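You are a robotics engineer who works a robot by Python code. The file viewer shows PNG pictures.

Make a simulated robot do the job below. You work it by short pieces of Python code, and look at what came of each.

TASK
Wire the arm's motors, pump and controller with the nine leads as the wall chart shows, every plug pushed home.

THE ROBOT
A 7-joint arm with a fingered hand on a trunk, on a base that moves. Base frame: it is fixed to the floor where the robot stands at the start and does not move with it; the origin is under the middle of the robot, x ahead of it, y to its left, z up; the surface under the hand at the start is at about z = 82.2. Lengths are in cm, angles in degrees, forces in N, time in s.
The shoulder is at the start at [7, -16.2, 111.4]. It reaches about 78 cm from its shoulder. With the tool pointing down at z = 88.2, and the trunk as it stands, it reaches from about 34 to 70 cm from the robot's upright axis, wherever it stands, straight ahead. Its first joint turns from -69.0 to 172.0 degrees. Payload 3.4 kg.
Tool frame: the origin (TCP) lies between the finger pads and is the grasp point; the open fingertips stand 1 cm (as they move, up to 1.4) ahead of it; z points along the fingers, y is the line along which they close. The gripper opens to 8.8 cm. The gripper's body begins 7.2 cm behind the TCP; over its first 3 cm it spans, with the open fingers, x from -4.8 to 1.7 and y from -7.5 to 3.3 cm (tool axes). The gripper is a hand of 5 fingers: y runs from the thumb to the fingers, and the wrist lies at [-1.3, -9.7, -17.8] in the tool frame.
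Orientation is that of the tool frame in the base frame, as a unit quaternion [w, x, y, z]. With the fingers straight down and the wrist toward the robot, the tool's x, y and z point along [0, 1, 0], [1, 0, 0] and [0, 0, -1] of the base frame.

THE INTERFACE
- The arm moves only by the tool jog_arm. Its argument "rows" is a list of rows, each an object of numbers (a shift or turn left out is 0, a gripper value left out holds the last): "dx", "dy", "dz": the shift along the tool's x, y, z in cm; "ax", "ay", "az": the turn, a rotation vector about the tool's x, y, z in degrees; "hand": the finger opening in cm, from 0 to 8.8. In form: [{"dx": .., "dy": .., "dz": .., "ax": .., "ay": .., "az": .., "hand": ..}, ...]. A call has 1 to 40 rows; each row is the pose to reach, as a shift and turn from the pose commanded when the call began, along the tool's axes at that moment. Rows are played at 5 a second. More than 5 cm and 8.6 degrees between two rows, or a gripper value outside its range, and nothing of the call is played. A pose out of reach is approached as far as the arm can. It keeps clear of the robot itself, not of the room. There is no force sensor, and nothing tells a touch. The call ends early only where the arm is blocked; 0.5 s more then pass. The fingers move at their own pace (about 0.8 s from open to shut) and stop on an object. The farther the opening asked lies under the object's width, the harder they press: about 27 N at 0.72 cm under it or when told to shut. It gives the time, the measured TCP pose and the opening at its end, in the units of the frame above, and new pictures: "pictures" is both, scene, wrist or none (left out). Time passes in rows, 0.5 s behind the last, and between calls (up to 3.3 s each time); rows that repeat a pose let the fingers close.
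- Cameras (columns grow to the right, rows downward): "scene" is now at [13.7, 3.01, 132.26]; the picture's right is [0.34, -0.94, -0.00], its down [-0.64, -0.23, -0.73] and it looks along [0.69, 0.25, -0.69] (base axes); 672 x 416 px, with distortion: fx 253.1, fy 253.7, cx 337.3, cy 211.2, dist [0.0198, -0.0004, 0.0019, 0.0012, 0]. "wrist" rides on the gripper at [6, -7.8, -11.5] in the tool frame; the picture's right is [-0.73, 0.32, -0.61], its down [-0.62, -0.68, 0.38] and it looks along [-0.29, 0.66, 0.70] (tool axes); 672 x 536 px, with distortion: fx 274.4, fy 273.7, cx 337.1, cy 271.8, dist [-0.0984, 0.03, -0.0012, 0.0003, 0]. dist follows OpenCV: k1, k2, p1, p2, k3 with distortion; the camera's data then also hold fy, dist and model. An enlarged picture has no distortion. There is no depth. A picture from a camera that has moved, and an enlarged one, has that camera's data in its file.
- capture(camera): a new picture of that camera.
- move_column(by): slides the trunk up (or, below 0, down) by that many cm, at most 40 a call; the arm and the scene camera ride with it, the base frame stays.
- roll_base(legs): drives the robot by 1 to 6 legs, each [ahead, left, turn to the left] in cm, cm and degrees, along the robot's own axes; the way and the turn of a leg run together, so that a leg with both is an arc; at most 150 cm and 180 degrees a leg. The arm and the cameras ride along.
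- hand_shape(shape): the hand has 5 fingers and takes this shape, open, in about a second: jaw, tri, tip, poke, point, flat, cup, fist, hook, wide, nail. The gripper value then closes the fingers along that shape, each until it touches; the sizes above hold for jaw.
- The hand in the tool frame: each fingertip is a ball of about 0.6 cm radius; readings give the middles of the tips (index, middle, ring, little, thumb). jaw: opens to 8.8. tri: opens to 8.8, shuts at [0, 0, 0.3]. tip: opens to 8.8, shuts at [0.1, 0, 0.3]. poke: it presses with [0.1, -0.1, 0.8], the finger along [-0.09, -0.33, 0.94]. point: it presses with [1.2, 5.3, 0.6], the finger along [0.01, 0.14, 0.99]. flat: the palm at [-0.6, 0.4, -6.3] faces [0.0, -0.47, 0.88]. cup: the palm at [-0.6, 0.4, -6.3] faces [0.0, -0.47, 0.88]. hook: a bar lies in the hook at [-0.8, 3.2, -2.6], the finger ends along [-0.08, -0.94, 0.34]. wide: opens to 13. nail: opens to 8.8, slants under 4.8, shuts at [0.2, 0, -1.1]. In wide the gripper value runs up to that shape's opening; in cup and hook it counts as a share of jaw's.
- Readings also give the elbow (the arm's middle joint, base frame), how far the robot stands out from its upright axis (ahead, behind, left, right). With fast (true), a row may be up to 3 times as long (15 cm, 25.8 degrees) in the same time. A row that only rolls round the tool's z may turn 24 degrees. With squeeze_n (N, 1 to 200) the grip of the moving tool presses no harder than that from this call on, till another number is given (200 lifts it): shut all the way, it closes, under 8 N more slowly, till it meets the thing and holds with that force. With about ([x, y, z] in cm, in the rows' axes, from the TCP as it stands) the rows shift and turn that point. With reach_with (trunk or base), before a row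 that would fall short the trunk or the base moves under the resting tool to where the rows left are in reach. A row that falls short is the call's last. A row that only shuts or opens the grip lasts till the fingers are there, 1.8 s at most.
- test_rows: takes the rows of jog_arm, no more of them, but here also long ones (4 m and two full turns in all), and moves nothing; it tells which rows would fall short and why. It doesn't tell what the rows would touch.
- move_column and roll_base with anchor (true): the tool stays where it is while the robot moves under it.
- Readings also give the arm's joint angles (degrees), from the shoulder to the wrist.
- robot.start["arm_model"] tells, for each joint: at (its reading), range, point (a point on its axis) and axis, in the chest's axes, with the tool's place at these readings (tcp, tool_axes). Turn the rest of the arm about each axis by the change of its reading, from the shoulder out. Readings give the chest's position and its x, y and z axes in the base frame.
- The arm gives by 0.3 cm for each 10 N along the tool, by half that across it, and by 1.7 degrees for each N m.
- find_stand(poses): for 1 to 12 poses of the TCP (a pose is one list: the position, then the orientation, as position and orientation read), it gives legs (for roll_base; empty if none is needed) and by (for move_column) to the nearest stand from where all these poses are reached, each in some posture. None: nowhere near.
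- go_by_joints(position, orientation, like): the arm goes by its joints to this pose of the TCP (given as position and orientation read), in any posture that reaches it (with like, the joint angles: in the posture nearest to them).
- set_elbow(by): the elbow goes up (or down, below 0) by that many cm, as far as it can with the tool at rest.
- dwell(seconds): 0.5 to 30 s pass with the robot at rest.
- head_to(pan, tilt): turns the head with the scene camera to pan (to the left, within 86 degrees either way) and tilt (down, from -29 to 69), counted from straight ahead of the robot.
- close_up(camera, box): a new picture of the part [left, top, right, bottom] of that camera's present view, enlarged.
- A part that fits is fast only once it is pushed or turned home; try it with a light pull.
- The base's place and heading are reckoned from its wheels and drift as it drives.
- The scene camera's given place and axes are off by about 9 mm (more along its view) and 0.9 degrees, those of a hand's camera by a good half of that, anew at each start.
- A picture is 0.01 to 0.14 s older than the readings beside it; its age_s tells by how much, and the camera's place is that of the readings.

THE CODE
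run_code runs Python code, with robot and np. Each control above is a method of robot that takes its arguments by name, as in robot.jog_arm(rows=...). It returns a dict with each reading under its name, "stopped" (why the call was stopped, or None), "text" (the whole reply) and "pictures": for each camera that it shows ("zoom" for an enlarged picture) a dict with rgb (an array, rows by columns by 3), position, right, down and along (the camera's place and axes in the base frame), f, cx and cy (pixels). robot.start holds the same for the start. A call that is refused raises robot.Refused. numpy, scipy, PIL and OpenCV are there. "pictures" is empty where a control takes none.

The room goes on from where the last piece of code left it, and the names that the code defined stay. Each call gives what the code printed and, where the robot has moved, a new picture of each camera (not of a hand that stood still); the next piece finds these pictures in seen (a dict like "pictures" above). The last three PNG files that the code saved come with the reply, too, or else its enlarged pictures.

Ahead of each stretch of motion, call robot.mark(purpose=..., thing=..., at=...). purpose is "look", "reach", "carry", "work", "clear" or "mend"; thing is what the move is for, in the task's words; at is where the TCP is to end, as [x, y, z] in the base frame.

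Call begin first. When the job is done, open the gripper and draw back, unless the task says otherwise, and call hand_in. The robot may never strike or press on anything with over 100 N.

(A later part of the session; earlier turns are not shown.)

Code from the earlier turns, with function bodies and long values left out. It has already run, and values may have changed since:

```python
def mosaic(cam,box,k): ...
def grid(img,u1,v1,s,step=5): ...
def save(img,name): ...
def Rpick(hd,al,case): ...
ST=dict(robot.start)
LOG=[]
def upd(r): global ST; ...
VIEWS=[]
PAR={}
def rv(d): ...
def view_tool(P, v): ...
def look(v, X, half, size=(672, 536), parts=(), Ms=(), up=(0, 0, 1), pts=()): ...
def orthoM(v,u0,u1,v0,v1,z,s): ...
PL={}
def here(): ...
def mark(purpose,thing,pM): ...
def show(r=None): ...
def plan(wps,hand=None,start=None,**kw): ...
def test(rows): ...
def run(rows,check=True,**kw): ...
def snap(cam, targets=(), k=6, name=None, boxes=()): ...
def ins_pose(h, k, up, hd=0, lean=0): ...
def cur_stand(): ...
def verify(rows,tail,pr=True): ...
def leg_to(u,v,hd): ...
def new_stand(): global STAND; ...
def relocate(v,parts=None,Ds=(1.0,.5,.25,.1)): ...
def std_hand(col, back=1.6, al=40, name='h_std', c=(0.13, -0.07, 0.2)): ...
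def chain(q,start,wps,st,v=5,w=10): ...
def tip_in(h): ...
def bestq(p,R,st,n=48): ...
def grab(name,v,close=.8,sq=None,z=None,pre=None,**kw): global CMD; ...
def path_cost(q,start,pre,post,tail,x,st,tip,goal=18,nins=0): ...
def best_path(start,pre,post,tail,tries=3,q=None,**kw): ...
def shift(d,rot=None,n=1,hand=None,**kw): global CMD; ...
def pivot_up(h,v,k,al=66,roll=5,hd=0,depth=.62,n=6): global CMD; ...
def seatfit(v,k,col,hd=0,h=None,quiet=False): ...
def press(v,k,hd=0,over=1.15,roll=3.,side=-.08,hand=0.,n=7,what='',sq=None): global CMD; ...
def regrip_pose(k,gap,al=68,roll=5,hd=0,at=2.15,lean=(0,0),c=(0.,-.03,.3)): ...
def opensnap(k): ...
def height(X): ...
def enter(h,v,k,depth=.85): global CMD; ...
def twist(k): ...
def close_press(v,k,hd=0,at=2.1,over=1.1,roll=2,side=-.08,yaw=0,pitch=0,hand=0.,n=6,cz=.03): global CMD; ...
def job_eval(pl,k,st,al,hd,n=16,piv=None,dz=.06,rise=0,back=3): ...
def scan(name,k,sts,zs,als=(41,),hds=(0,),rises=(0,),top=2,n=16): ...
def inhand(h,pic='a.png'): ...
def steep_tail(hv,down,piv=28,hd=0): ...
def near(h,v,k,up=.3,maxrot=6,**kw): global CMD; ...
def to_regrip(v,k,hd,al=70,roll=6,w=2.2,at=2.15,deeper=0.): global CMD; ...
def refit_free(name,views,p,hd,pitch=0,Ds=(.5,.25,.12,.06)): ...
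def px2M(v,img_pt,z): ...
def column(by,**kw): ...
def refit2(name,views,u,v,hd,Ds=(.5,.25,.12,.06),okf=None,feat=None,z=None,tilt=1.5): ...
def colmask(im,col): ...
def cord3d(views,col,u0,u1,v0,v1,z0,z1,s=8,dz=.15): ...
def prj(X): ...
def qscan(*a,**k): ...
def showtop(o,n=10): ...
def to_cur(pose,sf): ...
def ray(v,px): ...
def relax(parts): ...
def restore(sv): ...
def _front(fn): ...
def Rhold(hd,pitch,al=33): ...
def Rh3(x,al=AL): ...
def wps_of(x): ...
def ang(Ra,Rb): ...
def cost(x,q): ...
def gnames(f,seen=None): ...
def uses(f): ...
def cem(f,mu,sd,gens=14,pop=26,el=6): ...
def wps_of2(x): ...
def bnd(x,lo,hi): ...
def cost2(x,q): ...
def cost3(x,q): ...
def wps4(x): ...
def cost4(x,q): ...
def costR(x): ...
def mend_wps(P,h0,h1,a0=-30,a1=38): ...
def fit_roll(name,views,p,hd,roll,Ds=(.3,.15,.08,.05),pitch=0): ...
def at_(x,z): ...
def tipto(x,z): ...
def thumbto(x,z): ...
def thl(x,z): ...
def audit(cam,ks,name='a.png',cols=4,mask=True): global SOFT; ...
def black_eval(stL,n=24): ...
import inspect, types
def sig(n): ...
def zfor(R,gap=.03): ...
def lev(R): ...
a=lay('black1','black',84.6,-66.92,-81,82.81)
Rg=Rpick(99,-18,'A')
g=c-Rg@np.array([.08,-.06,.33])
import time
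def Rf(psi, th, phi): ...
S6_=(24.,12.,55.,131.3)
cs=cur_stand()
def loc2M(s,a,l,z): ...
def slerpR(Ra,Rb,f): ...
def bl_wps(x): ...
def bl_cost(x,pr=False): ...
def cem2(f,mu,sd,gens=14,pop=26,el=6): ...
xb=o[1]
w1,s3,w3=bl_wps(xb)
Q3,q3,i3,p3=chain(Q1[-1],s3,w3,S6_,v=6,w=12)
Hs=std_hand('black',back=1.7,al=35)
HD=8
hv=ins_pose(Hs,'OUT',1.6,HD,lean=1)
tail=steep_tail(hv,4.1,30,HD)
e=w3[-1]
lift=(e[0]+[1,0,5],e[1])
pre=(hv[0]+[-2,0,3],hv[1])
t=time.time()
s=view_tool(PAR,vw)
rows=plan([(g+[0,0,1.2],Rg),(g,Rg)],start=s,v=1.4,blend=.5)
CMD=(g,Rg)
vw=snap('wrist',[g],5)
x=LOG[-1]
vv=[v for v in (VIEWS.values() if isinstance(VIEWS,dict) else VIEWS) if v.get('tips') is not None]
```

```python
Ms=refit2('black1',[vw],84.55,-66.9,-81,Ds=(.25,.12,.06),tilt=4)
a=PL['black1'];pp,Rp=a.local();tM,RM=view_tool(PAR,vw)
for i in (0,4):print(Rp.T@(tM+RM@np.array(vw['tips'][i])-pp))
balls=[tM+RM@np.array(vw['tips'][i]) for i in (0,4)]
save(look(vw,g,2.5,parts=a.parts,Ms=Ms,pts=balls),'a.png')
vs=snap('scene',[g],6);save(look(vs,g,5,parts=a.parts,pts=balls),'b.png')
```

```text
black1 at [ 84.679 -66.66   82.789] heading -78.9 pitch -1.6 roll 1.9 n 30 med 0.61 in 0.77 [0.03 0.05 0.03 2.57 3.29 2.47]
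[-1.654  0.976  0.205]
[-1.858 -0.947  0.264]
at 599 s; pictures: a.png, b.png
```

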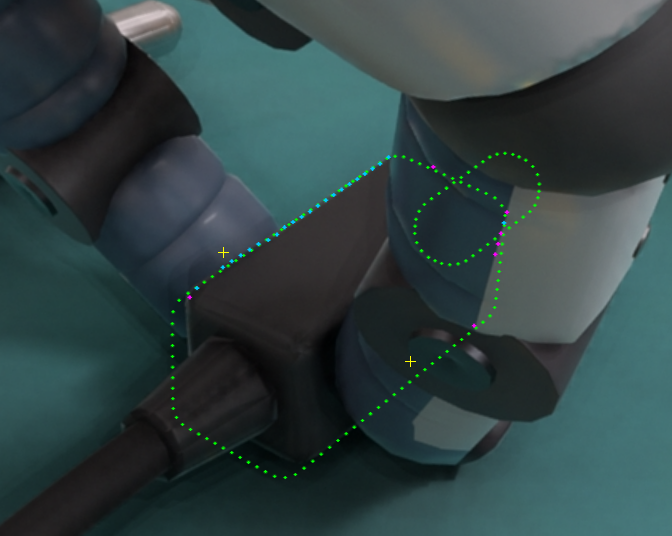

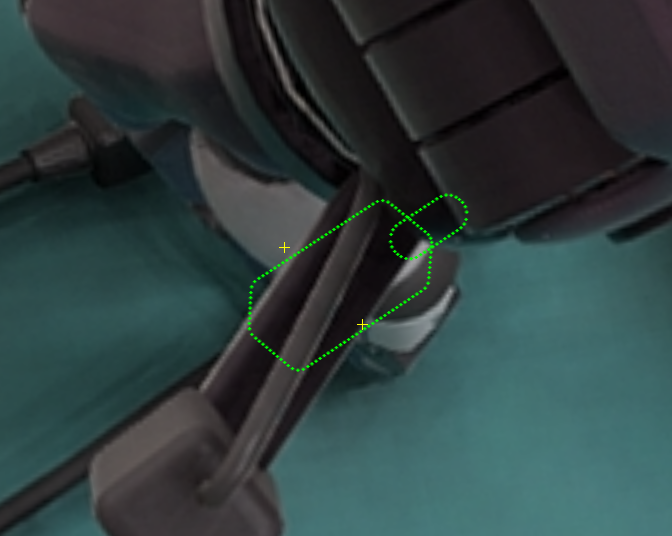

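```python
w1,s3,w3=bl_wps(xb)
mark('carry','black lead',w3[-1][0])
rows=plan([(g+[0,.3,2.5],Rg),w1[0]],start=CMD,v=2.6,w=6);print(len(rows),test(rows))
r=run(rows);CMD=w1[0]
vw=snap('wrist',[here()[0]],5);save(look(vw,here()[0],3.5),'a.png');print(ST['fingertips'])
```

```text
8 every row is in reach
t 601.1 M [ 83.818 -61.81   95.7  ] w 1.42 q [38.7, 88.8, -82.6, 92.6, 1.8, -36.2, 86.3] chest z 131.26 tips [0.03, 0.96, 0.16] [-0.01, -0.95, 0.22]
[[0.03, 0.96, 0.16], [-0.69, -0.15, -4.91], [-2.12, -0.39, -5.46], [-3.2, -0.52, -6.0], [-0.01, -0.95, 0.22]]
at 601 s; pictures: scene, wrist, a.png
```

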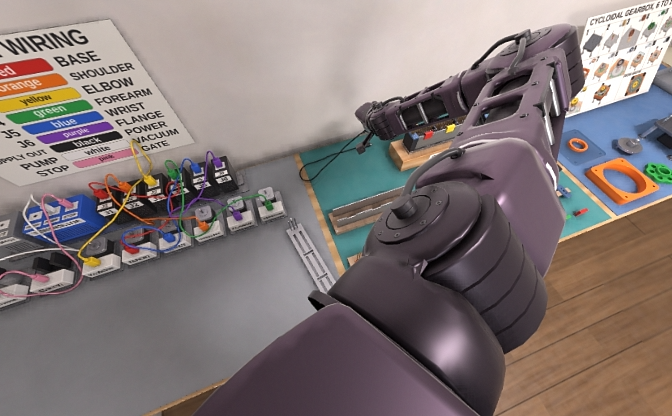

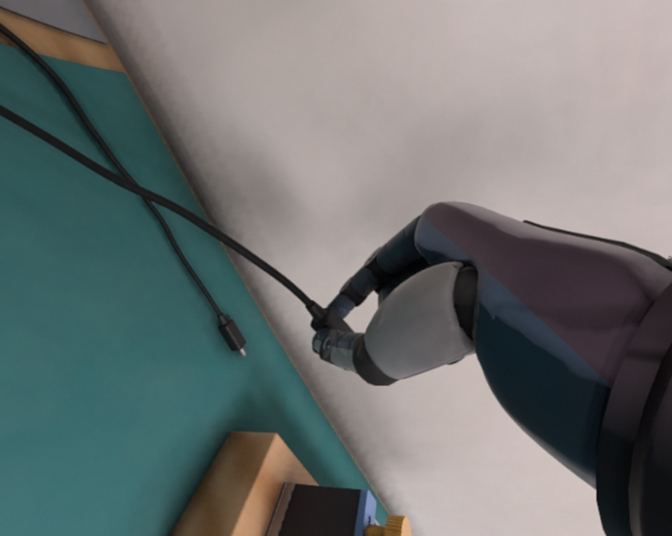

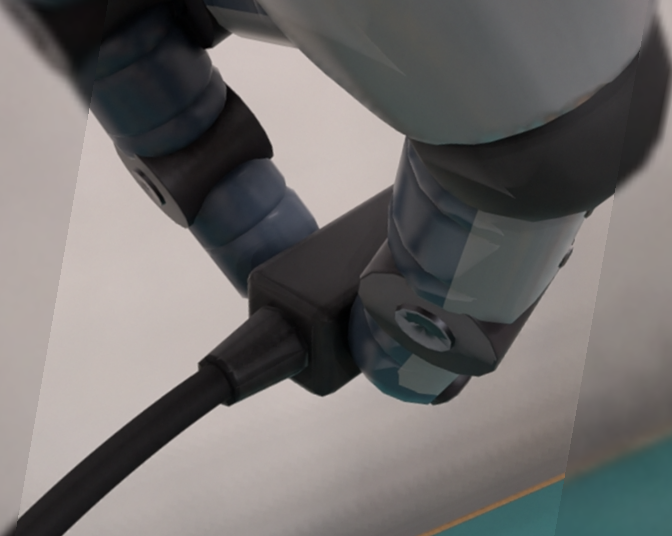

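```python
q=np.array(ST['joint angles'],float)
R2_,R3_=w1[1][1],w1[2][1]
wp=[(np.array([84,-61,120.]),R2_),(np.array([83.5,-60,138.]),slerpR(R2_,R3_,.85)),(np.array([81,-57,147.]),slerpR(R3_,w1[3][1],.4))]
Q,qq,ix,ps=chain(q,CMD,wp+w1[3:],cs,v=4,w=8);print(qq.round(),Q[ix].round())
for p,R in wp+w1[3:]:print(p,'x',R[:,0].round(2),'y',R[:,1].round(2),'z',R[:,2].round(2),'wrist',(p+R@[-1.3,-9.7,-17.8]).round())
rows=plan(wp,start=CMD,v=2.8,w=6,ease=(2,7));print(len(rows),test(rows))
```

```text
[46. 43. 41. 37. 33. 30. 28. 26. 27. 26. 24. 24. 25. 25. 26. 28. 26. 24. 23. 23. 24. 25. 27. 26. 23. 21. 20.] [[ 47. 113. -70. 118.  -2. -43.  80.]
 [ 59. 122. -57.  99.  -8.  16.  81.]
 [ 51. 119. -38.  84.  -7.  42.  86.]
 [ 54. 124. -29. 102.  -1.  44.  93.]
 [ 10. 116.  26. 124.  14.  20.  89.]]
[ 84. -61. 120.] x [-0.04  0.85 -0.53] y [0.78 0.35 0.51] z [ 0.62 -0.4  -0.68] wrist [ 65. -58. 128.]
[ 83.5 -60.  138. ] x [-0.41  0.72 -0.56] y [0.37 0.69 0.62] z [ 0.84  0.05 -0.55] wrist [ 66. -69. 142.]
[ 81. -57. 147.] x [-0.59  0.58 -0.56] y [0.12 0.75 0.65] z [ 0.8   0.31 -0.52] wrist [ 66. -71. 151.]
[ 71. -46. 151.] x [-0.74  0.39 -0.55] y [-0.1   0.74  0.67] z [ 0.66  0.55 -0.51] wrist [ 61. -63. 154.]
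[ 58.077 -21.881 151.   ] x [-0.85 -0.01 -0.53] y [-0.44  0.57  0.69] z [ 0.3   0.82 -0.48] wrist [ 58. -42. 154.]
23 every row is in reach
at 601 s; pictures: scene, wrist
```

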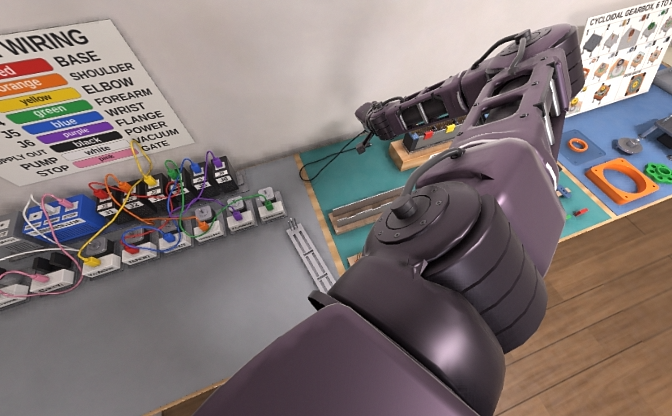

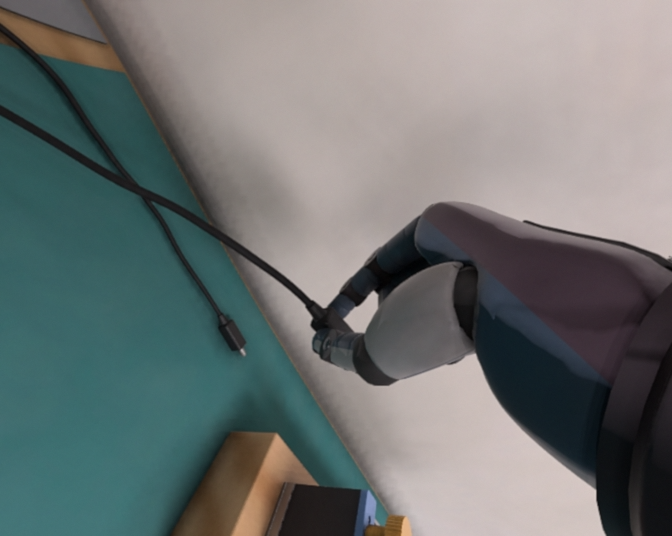

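```python
r=run(rows);CMD=wp[-1]
vw=snap('wrist',[here()[0]],5);save(look(vw,here()[0],3.5),'a.png');print(ST['fingertips'])
```

```text
t 606.7 M [ 80.833 -56.613 147.06 ] w 1.31 q [49.5, 121.2, -38.1, 85.8, -2.9, 40.7, 82.8] chest z 131.43 tips [0.12, 1.03, 0.32] [0.13, -1.14, 0.23]
[[0.12, 1.03, 0.32], [-0.75, -0.1, -4.88], [-2.04, -0.28, -5.51], [-3.2, -0.52, -6.0], [0.13, -1.14, 0.23]]
at 607 s; pictures: scene, wrist, a.png
```

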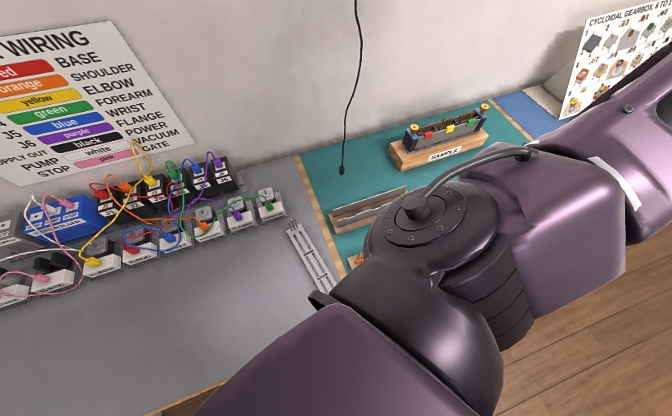

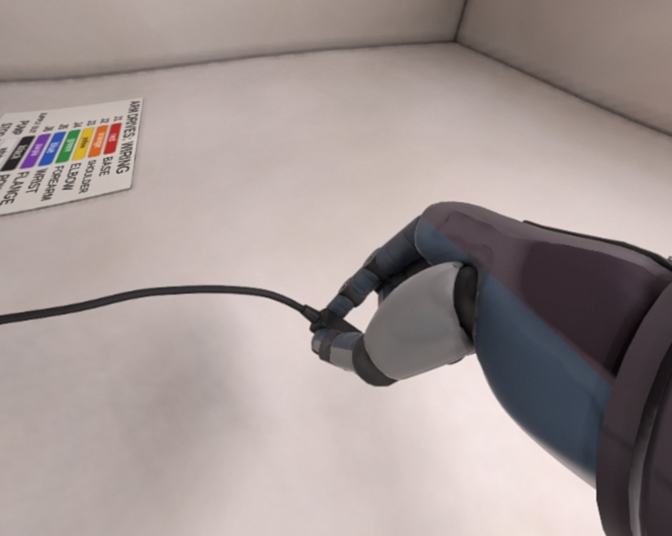

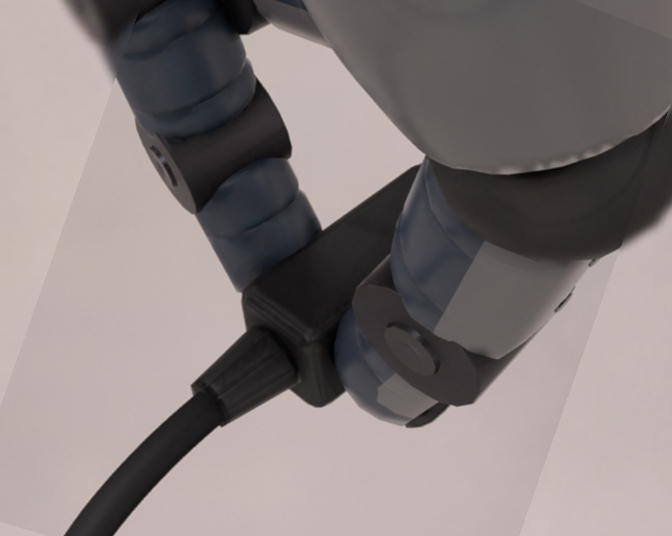

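```python
vs=snap('scene',[[79,-53,92]],4);vw=snap('wrist')
im=vs['pics'][0]['rgb'];save(look(vs,np.array([79,-53,94.]),12),'a.png')
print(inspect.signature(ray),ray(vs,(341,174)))
o,d=ray(vs,(341,174))
for z in (86,88,90,92,94,96):print(z,o+d*(z-o[2])/d[2])
o,d=ray(vs,(355,5));print([ (o+d*t).round(1) for t in (45,50,55,60)])
```

```text
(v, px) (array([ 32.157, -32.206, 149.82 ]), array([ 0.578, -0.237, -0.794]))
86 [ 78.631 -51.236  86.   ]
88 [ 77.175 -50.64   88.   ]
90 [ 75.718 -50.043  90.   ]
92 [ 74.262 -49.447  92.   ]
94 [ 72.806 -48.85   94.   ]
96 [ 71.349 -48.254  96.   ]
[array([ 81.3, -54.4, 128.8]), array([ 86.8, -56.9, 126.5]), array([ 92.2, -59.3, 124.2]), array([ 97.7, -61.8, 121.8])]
at 611 s; pictures: a.png
```

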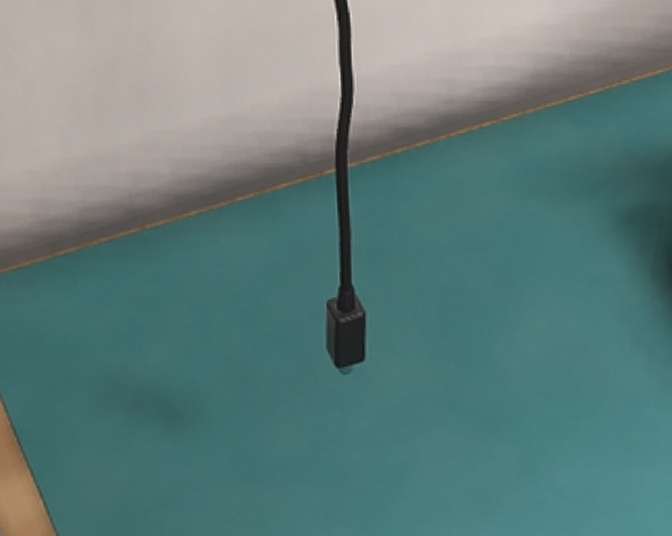

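```python
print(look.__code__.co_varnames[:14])
def tipray():
    vs=snap('scene');im=vs['pics'][0]['rgb'].astype(float);sub=im[150:200,320:375].sum(2);ys,xs=np.where(sub<150);j=ys.argmax();return vs,(xs[ys==ys[j]].mean()+320,ys[j]+150+1.5)
for i in range(3):
    vs,px=tipray();o,d=ray(vs,px);print(px,[(o+d*(u-o[0])/d[0]).round(1) for u in (77,78,79)])
q=np.array(ST['joint angles'],float)
P5=w1[4][0]+[0,0,2];wp=[(np.array([73,-50,153.]),w1[3][1]),(P5,w1[4][1])]
Q,qq,ix,ps=chain(q,CMD,wp,cs,v=4,w=8);print(qq.round(),Q[ix].round())
Q3,q3,i3,p3=chain(Q[-1],(s3[0]+[0,0,2],s3[1]),w3,S6_,v=4,w=8);print(q3.round(),Q3[i3].round())
```

```text
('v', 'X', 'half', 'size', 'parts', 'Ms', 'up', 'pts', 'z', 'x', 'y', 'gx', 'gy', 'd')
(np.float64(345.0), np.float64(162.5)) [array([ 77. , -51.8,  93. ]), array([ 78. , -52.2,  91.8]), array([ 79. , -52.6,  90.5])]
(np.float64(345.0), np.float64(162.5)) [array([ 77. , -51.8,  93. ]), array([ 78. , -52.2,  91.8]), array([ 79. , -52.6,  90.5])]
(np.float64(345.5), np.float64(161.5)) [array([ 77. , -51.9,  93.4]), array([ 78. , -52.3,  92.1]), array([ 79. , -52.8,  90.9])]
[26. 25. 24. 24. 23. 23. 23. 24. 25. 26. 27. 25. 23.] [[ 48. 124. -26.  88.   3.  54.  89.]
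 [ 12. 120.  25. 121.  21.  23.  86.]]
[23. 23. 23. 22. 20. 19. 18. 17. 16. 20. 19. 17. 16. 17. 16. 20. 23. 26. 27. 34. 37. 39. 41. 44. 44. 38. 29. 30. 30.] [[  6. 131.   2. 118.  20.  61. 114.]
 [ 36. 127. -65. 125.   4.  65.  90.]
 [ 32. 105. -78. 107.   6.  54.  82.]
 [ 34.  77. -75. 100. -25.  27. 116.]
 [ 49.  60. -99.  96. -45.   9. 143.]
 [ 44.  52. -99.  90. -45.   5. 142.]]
at 615 s; pictures: none, as the robot has not moved
```

```python
P5=w1[4][0]+[0,0,1];wp=[(np.array([74,-50.5,152.]),w1[3][1]),(P5,w1[4][1])]
rows=plan(wp,start=CMD,v=2.8,w=7,ease=(6,7));print(len(rows),test(rows))
r=run(rows);CMD=wp[-1]
vw=snap('wrist',[here()[0]],5);save(look(vw,here()[0],3.5),'a.png');print(ST['fingertips'],ST['stands out'],ST['elbow'])
```

```text
22 every row is in reach
t 623.6 M [ 58.05  -21.494 151.74 ] w 1.09 q [10.7, 119.0, 25.2, 123.4, 21.2, 20.8, 83.3] chest z 131.31 tips [0.13, 0.9, 0.36] [0.13, -1.14, 0.23]
[[0.13, 0.9, 0.36], [-0.75, -0.1, -4.88], [-2.04, -0.28, -5.51], [-3.2, -0.52, -6.0], [0.13, -1.14, 0.23]] [38.4, 26.1, 26.1, 50.6] [66.07, -48.95, 147.55]
at 624 s; pictures: scene, wrist, a.png
```

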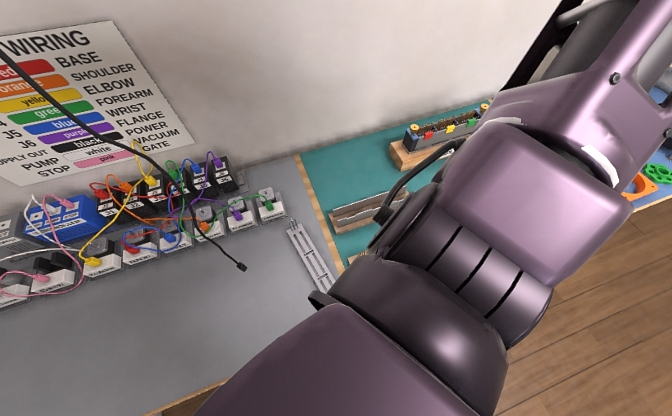

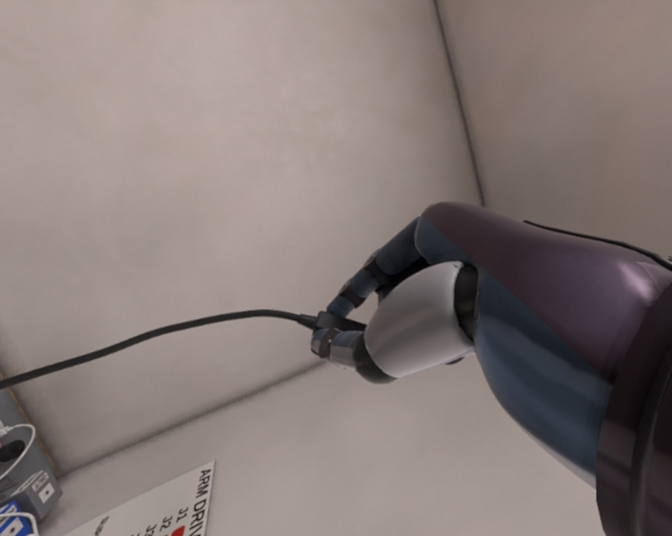

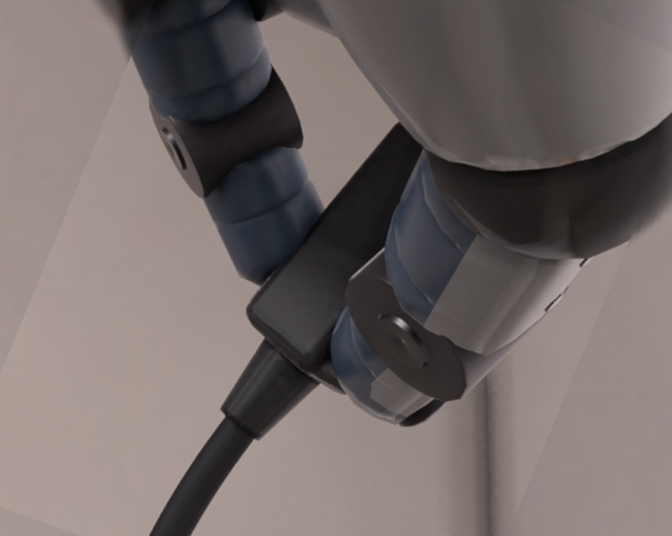

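```python
S6_=(22.,12.,55.,131.3)
for k in ('OUT','POWER'):
    hv=ins_pose(Hs,k,1.6,5,lean=1);tail=steep_tail(hv,4.1,30,5);print(k,bestq(hv[0],hv[1],S6_,n=24),bestq(*tail[-1],S6_,n=24))
leg=leg_to(*S6_[:3]);print(leg,loc2M(S6_,*xb[:2],152))
```

```text
OUT (58, [42, 62, -70, 79, -7, -22, 24]) (58, [52, 71, -72, 85, 80, -22, -34])
POWER (58, [28, 71, -59, 86, -18, -18, 36]) (53, [31, 80, -54, 91, 94, -18, -49])
[30.966893571274408, 31.25721480642417, 23.99483667939188] [ 51.649  36.347 152.   ]
at 624 s; pictures: none, as the robot has not moved
```

```python
mark('carry','black lead',loc2M(S6_,*xb[:2],152))
r=robot.roll_base(legs=[leg]);upd(r);new_stand();show(r)
vs=snap('scene');vs['pics']+=mosaic('scene',[120,60,672,416],4) if False else []
save(vs['pics'][0]['rgb'],'a.png');print(cur_stand())
```

```text
t 627.4 M [ 51.241  38.351 151.74 ] w 1.09 q [10.6, 119.0, 25.3, 123.4, 21.2, 20.8, 83.3] chest z 131.33 tips [0.13, 0.9, 0.36] [0.13, -1.14, 0.23]
(np.float64(22.02421188356266), np.float64(13.292381145713147), np.float64(55.7051633206081), np.float64(131.33))
at 628 s; pictures: scene, wrist, a.png
```

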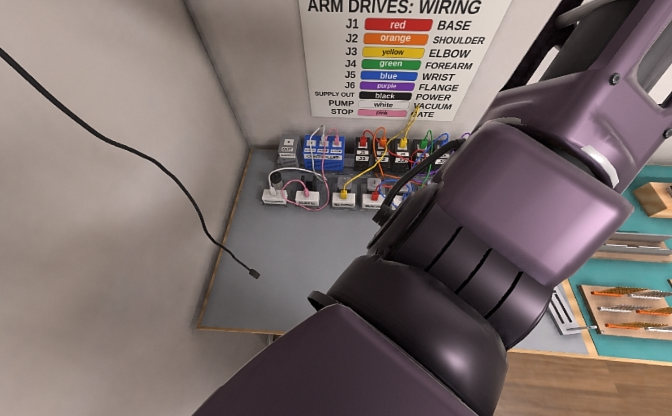

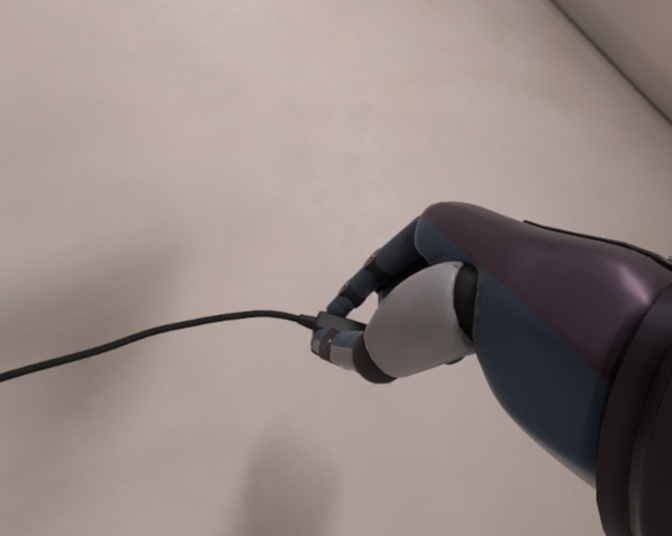

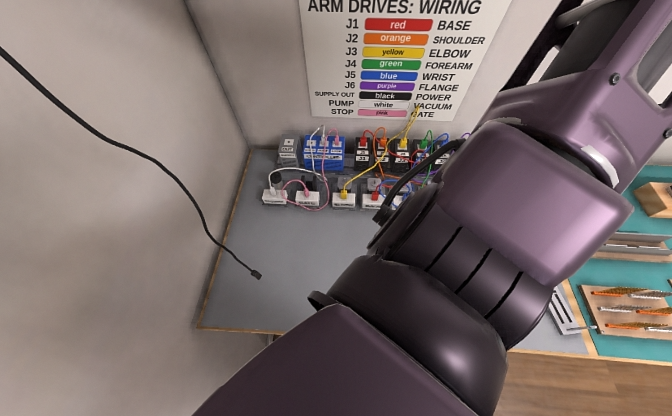

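```python
vs=snap('scene');vs['pics']+=mosaic('scene',[250,115,440,220],5)
relocate(vs);print(cur_stand(),here()[0])
save(look(vs,np.array([82,27,88.]),17,size=(1000,800)),'a.png')
```

```text
s281_ n 312 med 0.14 in 0.79 vn [ 0.     0.003  0.001  0.018  0.002 -0.011]
stand [-0.541  2.404  1.603]
(np.float64(22.258084468622865), np.float64(14.180446869638455), np.float64(55.19738003832781), np.float64(131.33)) [ 51.696  38.979 151.74 ]
at 632 s; pictures: a.png
```

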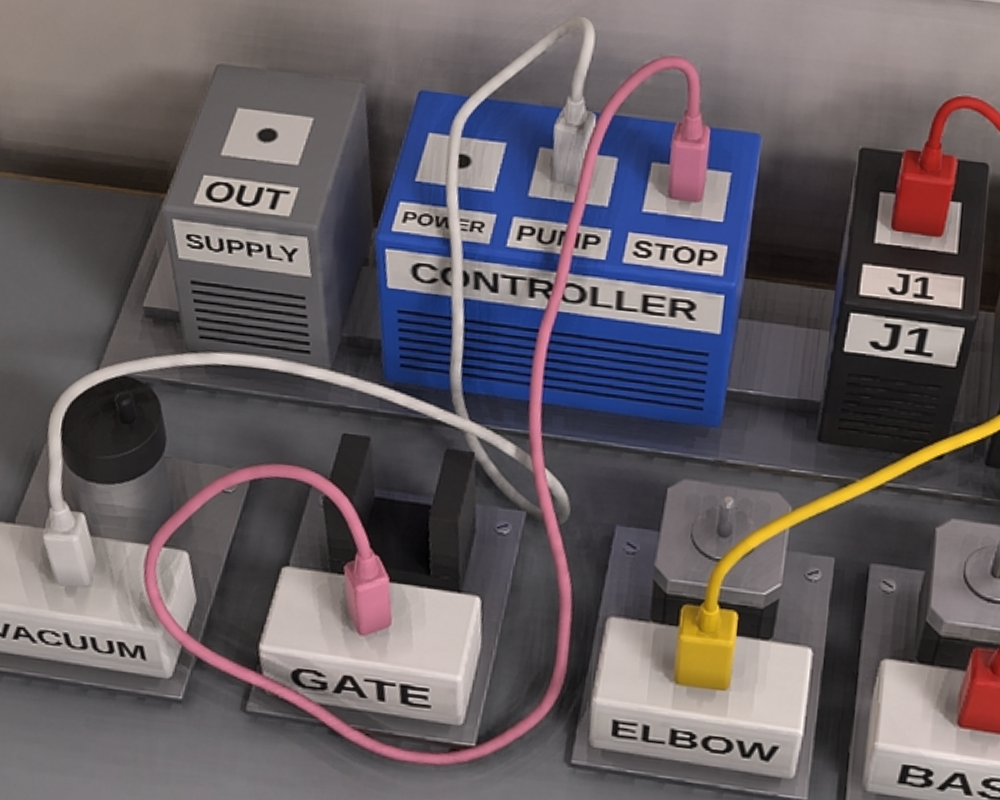

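```python
cs=cur_stand();q=np.array(ST['joint angles'],float);CMD=here()
def ld_wps(x):
    Re=Rpick(x[0],x[1],'A');R6=rv(x[2:5])@slerpR(CMD[1],Re,.2);R8=rv(x[5:8])@slerpR(R6,Re,.55)
    P=[(x[8],x[9],139.5),(x[8]+3.5,x[9]-6,132),(59.5+x[10],11+x[11],121.5),(64.5,11+x[11],114.5),(65,19.5+x[11]/2,107.5),(61.5,29.5,96.5),(55.5,35.5,88.5),(53,37.5,83.3)]
    Rs=[R6,slerpR(R6,R8,.25),slerpR(R6,R8,.55),slerpR(R6,R8,.78),R8,slerpR(R8,Re,.6),slerpR(R8,Re,.92),Re]
    return [(np.array(p,float),R) for p,R in zip(P,Rs)]
def ld_cost(x,pr=False):
    w=ld_wps(x);Q,qq,ix,ps=chain(q,CMD,w,cs,v=5,w=10)
    rot=sum(ang(a[1],b[1]) for a,b in zip([CMD]+w[:-1],w));up=max(p[1][2,2] for p in ps)
    c=-min(qq.min(),24)-.05*min(qq[-1],40)+.02*rot+60*max(0,up+.15)+bnd(x[0],145,168)*.3+bnd(x[1],28,38)*.3+bnd(x[8],47,52)+bnd(x[9],26,32)+bnd(x[10],-2,2)+bnd(x[11],-2,3)+.08*max(0,-75-Q[-1][2])
    if pr:print(qq.round(),round(rot),x.round());print(Q[ix].round())
    return c
res=[]
for mu in ([160,33,-30,20,15,8,0,-5,51,30,1,2],[160,33,0,0,0,0,0,0,51,30,1,2]):
    o=cem2(ld_cost,mu,[7,4,14,14,14,14,14,14,1.5,2,1,1.5],gens=14,pop=24);print(o[0]);ld_cost(o[1],True);res.append(o)
```

```text
-13.58869813999749
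[21. 21. 22. 22. 23. 23. 22. 22. 18. 18. 18. 18. 17. 16. 16. 21. 25. 27. 26. 26. 28. 31. 32. 34. 37. 42. 42.] 137 [159.  35. -35.  40.  17.   7.  -1. -24.  53.  29.   1.   4.]
[[  18.  125.  -13.  120.   23.   63.  122.]
 [  35.  128.  -47.  125.   17.   63.  112.]
 [  42.  130.  -81.  121.   12.   65.   94.]
 [  44.  122.  -91.  114.   15.   56.   87.]
 [  52.  109. -101.  118.   27.   33.   76.]
 [  53.   85. -104.  113.   35.   12.   67.]
 [  23.   65.  -71.  107.   55.   -8.   41.]
 [  21.   55.  -71.   97.   52.   -9.   40.]]
-13.981708448688106
[21. 20. 20. 20. 20. 20. 18. 17. 17. 17. 16. 17. 20. 24. 28. 28. 26. 26. 28. 28. 30. 33. 37. 41.] 111 [154.  30. -23.  17.  17.   5. -10.   4.  53.  29.   1.   4.]
[[ 30. 124. -16. 124.  15.  56. 108.]
 [ 45. 128. -46. 127.   9.  61.  99.]
 [ 50. 130. -77. 122.   0.  64.  81.]
 [ 49. 121. -86. 114.  -1.  57.  76.]
 [ 48. 108. -88. 116.  -0.  37.  76.]
 [ 43.  86. -91. 116.   8.   5.  83.]
 [ 23.  65. -72. 111.  14. -16.  79.]
 [ 19.  55. -70. 102.  10. -17.  81.]]
at 632 s; pictures: none, as the robot has not moved
```

```python
wl=ld_wps(res[1][1]);wl[6]=(np.array([55,36,88.5]),wl[6][1]);wl[7]=(np.array([51.5,38.5,83.3]),wl[7][1])
mark('carry','black lead',wl[-1][0])
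rows=plan(wl[:6],start=CMD,v=2.6,w=6,ease=(6,3));print(len(rows),test(rows))
r=run(rows);CMD=wl[5]
vw=snap('wrist',[here()[0]],5);save(look(vw,here()[0],3.5),'a.png');print(ST['fingertips'])
vs=snap('scene');vs['pics']+=mosaic('scene',[200,170,400,330],3);save(grid(orthoM(vs,36,80,-5,52,82.5,14),80,52,14),'b.png')
```

```text
33 every row is in reach
t 640.1 M [61.696 29.428 96.62 ] w 1.08 q [39.8, 86.4, -87.3, 116.5, 3.7, 4.9, 86.7] chest z 131.47 tips [0.13, 1.02, 0.25] [0.02, -1.0, 0.22]
[[0.13, 1.02, 0.25], [-0.75, -0.1, -4.88], [-2.04, -0.28, -5.51], [-3.2, -0.52, -6.0], [0.02, -1.0, 0.22]]
at 640 s; pictures: scene, wrist, a.png, b.png
```

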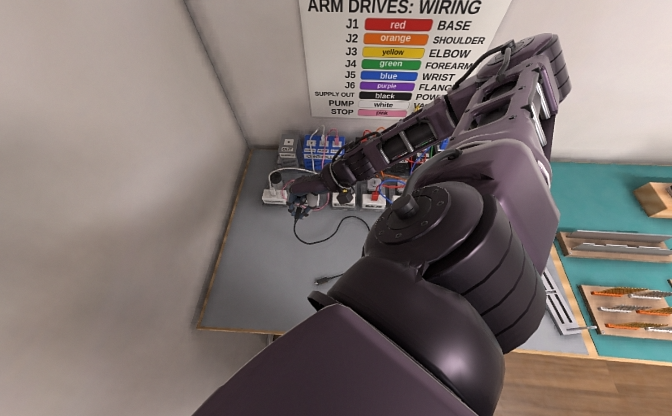

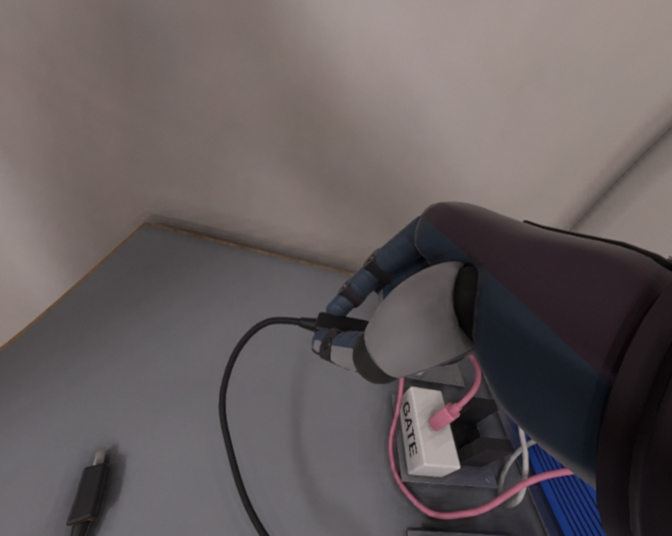

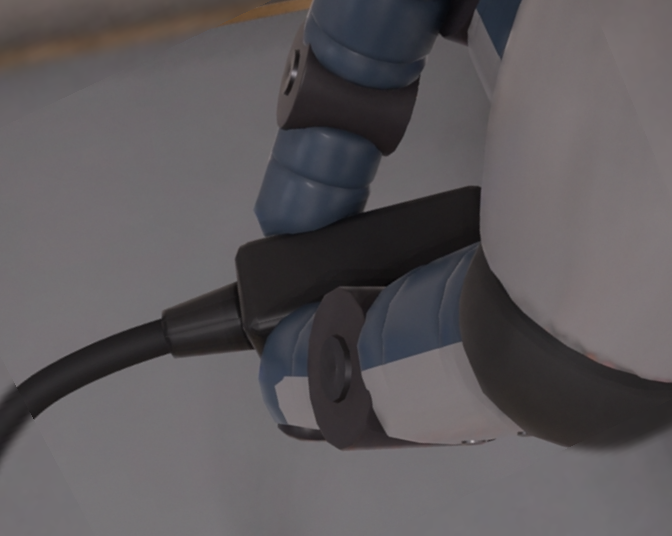

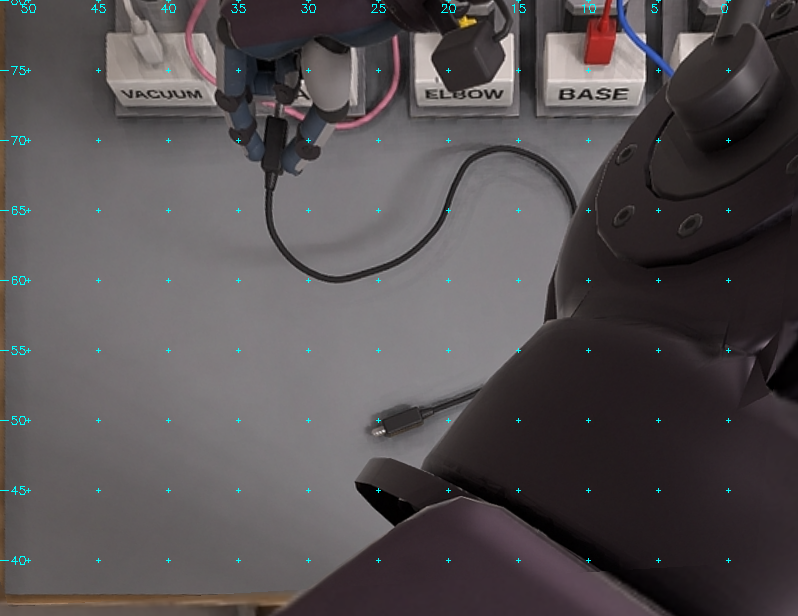

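```python
tgt=(np.array([54.5,36.5,91.5]),wl[6][1])
rows=plan([tgt],start=CMD,v=1.3,w=4)
r=run(rows,squeeze_n=4);CMD=tgt
vw=snap('wrist',[here()[0]],5);save(look(vw,here()[0],3.5),'a.png');print(ST['fingertips'])
vs=snap('scene');vs['pics']+=mosaic('scene',[200,170,400,330],3);save(grid(orthoM(vs,36,80,-5,52,82.5,14),80,52,14),'b.png')
```

```text
t 642.8 M [54.699 36.474 91.63 ] w 1.41 q [31.9, 67.6, -80.0, 118.3, 10.3, -20.8, 87.5] chest z 131.46 tips [0.11, 1.06, 0.3] [-0.05, -1.14, 0.22]
[[0.11, 1.06, 0.3], [-0.7, -0.28, -4.57], [-2.06, -0.55, -5.24], [-2.99, -0.58, -5.69], [-0.05, -1.14, 0.22]]
at 643 s; pictures: scene, wrist, a.png, b.png
```

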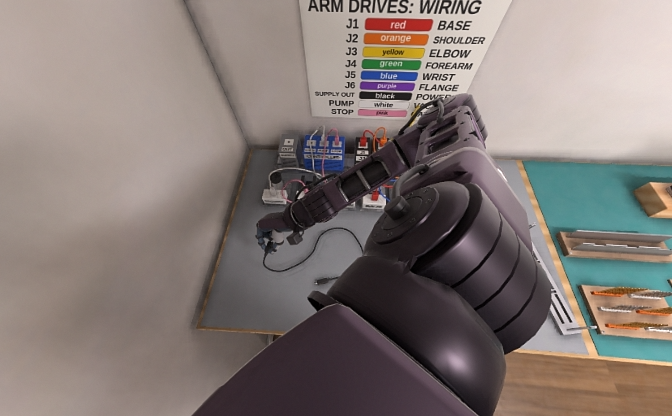

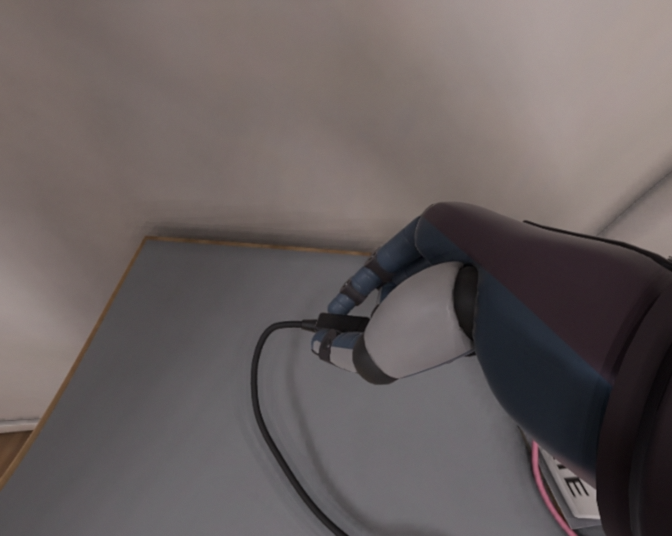

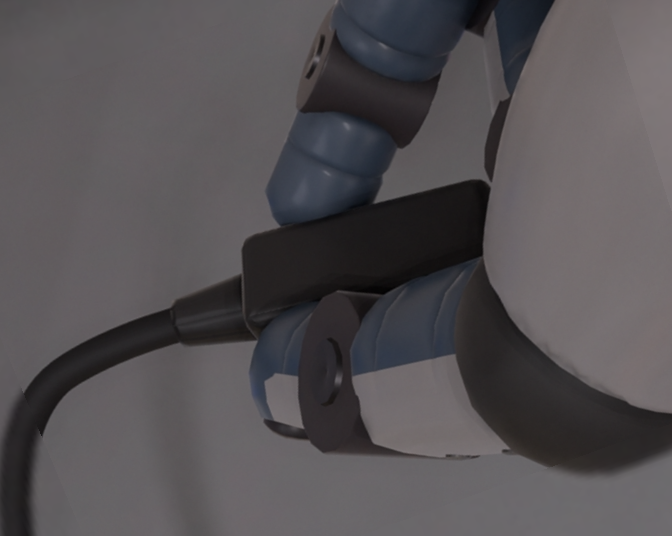

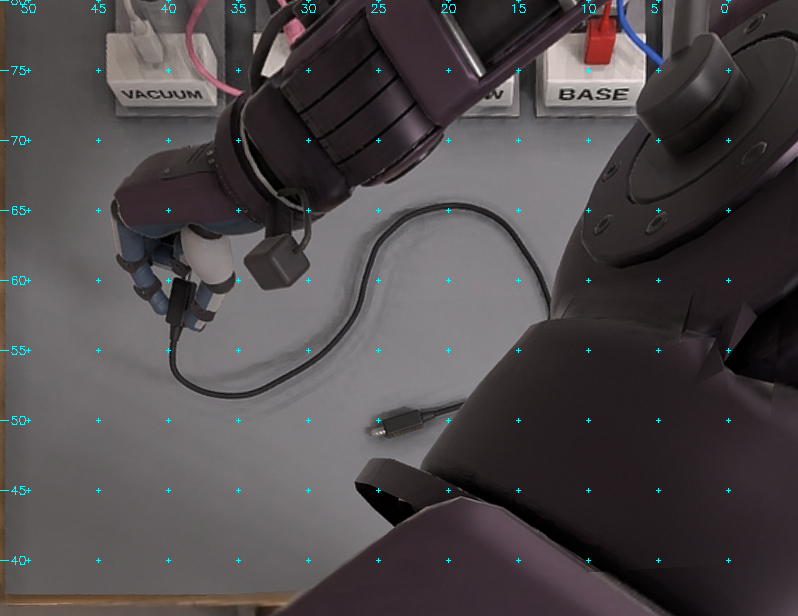

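```python
q=np.array(ST['joint angles'],float);print(view_tool(PAR,vw)[1].round(2))
for hd in (215,235,255,275):
  for al in (10,25):
    for pos in ((56,40),(59,38)):
      Re=Rpick(hd,al,'A');w=[(np.array([*pos,88.]),slerpR(CMD[1],Re,.85)),(np.array([*pos,83.3]),Re)]
      Q,qq,ix,ps=chain(q,CMD,w,cs,v=4,w=8);print(hd,al,pos,qq.min().round(),Q[-1].round(),(w[-1][0]+Re@[-1.3,-9.7,-17.8]).round())
for hd in (-30,0,35,55,75,100):print(hd,[bestq(np.array([56,41,83.2]),Rpick(hd,al,'A'),cs,n=24) for al in (33,)])
```

```text
[[-0.81  0.41 -0.43]
 [ 0.33  0.91  0.23]
 [ 0.49  0.05 -0.87]]
215 10 (56, 40) -1.0 [  80.   33. -148.   83.   26.   18.   54.] [ 65.  35. 101.]
215 10 (59, 38) -3.0 [  80.   37. -149.   80.   22.   22.   55.] [ 68.  33. 101.]
215 25 (56, 40) -8.0 [  77.   25. -155.   66.   24.   41.   71.] [69. 37. 99.]
215 25 (59, 38) -8.0 [  76.   29. -155.   62.   21.   46.   71.] [72. 35. 99.]
235 10 (56, 40) -6.0 [  81.   25. -153.   74.   14.   33.   56.] [ 66.  38. 101.]
235 10 (59, 38) -7.0 [  80.   29. -153.   71.   11.   37.   56.] [ 69.  36. 101.]
235 25 (56, 40) -12.0 [  75.   17. -159.   53.   15.   56.   70.] [69. 42. 99.]
235 25 (59, 38) -12.0 [  74.   20. -158.   49.   13.   60.   68.] [72. 40. 99.]
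255 10 (56, 40) -8.0 [  80.   19. -155.   64.    3.   46.   54.] [ 67.  42. 101.]
255 10 (59, 38) -8.0 [  79.   23. -154.   62.    1.   49.   52.] [ 70.  40. 101.]
255 25 (56, 40) -14.0 [  72.    9. -161.   40.    6.   70.   65.] [68. 46. 99.]
255 25 (59, 38) -13.0 [  70.   13. -160.   37.    5.   73.   62.] [71. 44. 99.]
275 10 (56, 40) -8.0 [  78.   13. -155.   57.   -7.   57.   48.] [ 65.  45. 101.]
275 10 (59, 38) -8.0 [  77.   17. -155.   55.   -9.   59.   45.] [ 68.  43. 101.]
275 25 (56, 40) -16.0 [  68.    3. -163.   29.   -2.   80.   57.] [65. 50. 99.]
275 25 (59, 38) -16.0 [  67.    6. -163.   28.   -4.   82.   54.] [68. 48. 99.]
-30 [(-4, [61, -23, 144, 25, -169, -86, -153])]
0 [(-4, [69, -4, -142, 58, 96, -85, -134])]
35 [(-2, [-1, -26, -1, 83, -74, -76, 135])]
55 [(3, [-8, -13, -13, 93, -60, -71, 123])]
75 [(4, [-15, -19, 0, 101, -50, -46, 92])]
100 [(15, [4, 36, -53, 105, -24, -61, 126])]
at 643 s; pictures: none, as the robot has not moved
```

```python
print('far',[(al,bestq(np.array([49.7,23,83.2]),Rpick(108,al,'A'),cs,n=24)) for al in (25,35,42)])
for pos in ((52,38),(58,33),(63,30),(63,40),(58,25)):
    print(pos,'release x-heading',{hd:bestq(np.array([*pos,83.3]),Rpick(hd,15,'A'),cs,n=16)[0] for hd in range(0,360,30)})
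    print(pos,'pick heading     ',{hd:bestq(np.array([*pos,83.2]),Rpick(hd,33,'A'),cs,n=16)[0] for hd in range(0,360,30)})
```

```text
far [(25, (21, [-33, 47, -40, 122, -41, -56, 125])), (35, (26, [-37, 47, -37, 118, -53, -44, 141])), (42, (30, [-26, 55, -55, 113, 116, 51, -15]))]
(52, 38) release x-heading {0: 0, 30: -2, 60: -4, 90: 4, 120: 11, 150: 33, 180: 41, 210: 46, 240: 28, 270: 19, 300: 12, 330: 5}
(52, 38) pick heading      {0: 0, 30: -1, 60: 5, 90: 7, 120: 26, 150: 41, 180: 40, 210: 34, 240: 16, 270: 1, 300: -2, 330: -1}
(58, 33) release x-heading {0: 4, 30: 0, 60: 0, 90: 5, 120: 22, 150: 35, 180: 45, 210: 48, 240: 25, 270: 18, 300: 6, 330: 9}
(58, 33) pick heading      {0: -5, 30: -2, 60: 4, 90: 15, 120: 33, 150: 38, 180: 50, 210: 27, 240: 11, 270: 2, 300: 3, 330: -3}
(63, 30) release x-heading {0: 6, 30: 4, 60: 4, 90: 8, 120: 33, 150: 40, 180: 45, 210: 42, 240: 20, 270: 13, 300: 10, 330: 5}
(63, 30) pick heading      {0: -2, 30: 2, 60: 6, 90: 22, 120: 40, 150: 53, 180: 45, 210: 20, 240: 2, 270: -3, 300: 2, 330: 0}
(63, 40) release x-heading {0: 0, 30: 2, 60: 4, 90: 5, 120: 26, 150: 49, 180: 51, 210: 37, 240: 17, 270: -99, 300: -99, 330: 2}
(63, 40) pick heading      {0: -5, 30: -1, 60: 2, 90: 16, 120: 30, 150: 48, 180: 40, 210: 0, 240: -99, 270: -99, 300: -99, 330: -99}
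(58, 25) release x-heading {0: 5, 30: 0, 60: 3, 90: 14, 120: 25, 150: 31, 180: 40, 210: 49, 240: 28, 270: 21, 300: 12, 330: 3}
(58, 25) pick heading      {0: -4, 30: 1, 60: 11, 90: 27, 120: 33, 150: 43, 180: 54, 210: 29, 240: 19, 270: 7, 300: 5, 330: 4}
at 643 s; pictures: none, as the robot has not moved
```

```python
for pos in ((54,36,89),(57,34,89),(60,32,89)):
  for hd in (135,155,175):
    out=[]
    for al in (0,-20,-35,-50):
      Re=Rpick(hd,al,'A');Q,qq,ix,ps=chain(q,CMD,[(np.array(pos,float),Re)],cs,v=4,w=8);out.append((int(qq.min()),int(Q[-1][5])))
    print(pos,hd,out,Q[-1].round())
# in-hand angle
tM,RM=view_tool(PAR,vw)
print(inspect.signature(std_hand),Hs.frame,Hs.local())
```

```text
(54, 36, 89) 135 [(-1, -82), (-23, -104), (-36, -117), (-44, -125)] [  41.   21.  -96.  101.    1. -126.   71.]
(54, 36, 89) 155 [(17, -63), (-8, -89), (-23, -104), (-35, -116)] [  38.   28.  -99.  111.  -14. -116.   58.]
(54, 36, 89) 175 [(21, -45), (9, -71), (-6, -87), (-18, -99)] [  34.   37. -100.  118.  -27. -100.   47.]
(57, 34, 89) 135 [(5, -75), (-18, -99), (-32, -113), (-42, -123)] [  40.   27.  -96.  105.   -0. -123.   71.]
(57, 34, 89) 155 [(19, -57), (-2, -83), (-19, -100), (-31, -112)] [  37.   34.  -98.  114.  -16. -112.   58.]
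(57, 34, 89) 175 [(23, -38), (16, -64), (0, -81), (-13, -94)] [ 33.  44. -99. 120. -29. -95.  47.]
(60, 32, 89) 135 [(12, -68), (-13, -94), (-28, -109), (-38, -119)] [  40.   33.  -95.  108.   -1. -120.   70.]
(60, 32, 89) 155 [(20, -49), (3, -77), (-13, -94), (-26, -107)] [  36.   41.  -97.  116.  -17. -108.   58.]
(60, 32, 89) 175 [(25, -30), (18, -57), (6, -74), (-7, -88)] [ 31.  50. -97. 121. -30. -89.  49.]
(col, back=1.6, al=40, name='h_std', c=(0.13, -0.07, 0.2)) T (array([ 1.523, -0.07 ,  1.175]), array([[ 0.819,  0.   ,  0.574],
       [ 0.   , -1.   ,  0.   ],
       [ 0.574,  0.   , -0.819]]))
at 643 s; pictures: none, as the robot has not moved
```

```python
Re=Rpick(165,8,'A');tgt=(np.array([52.5,38,90.]),Re)
rows=plan([tgt],start=CMD,v=1.0,w=5);print(len(rows),verify(rows,[]) if False else test(rows))
r=run(rows,squeeze_n=1.5);CMD=tgt
vw=snap('wrist',[here()[0]],5);save(look(vw,here()[0],3.5),'a.png');print(ST['fingertips'])
vs=snap('scene');vs['pics']+=mosaic('scene',[200,170,400,330],3);save(grid(orthoM(vs,36,80,-5,52,82.5,14),80,52,14),'b.png')
```

```text
7 every row is in reach
t 645.0 M [52.622 37.93  90.08 ] w 1.06 q [40.6, 57.7, -87.5, 123.0, 12.1, -48.0, 71.8] chest z 131.37 tips [0.11, 1.06, 0.3] [-0.05, -1.14, 0.22]
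[[0.11, 1.06, 0.3], [-0.73, -0.32, -4.34], [-2.03, -0.46, -4.88], [-3.04, -0.64, -5.44], [-0.05, -1.14, 0.22]]
at 645 s; pictures: scene, wrist, a.png, b.png
```

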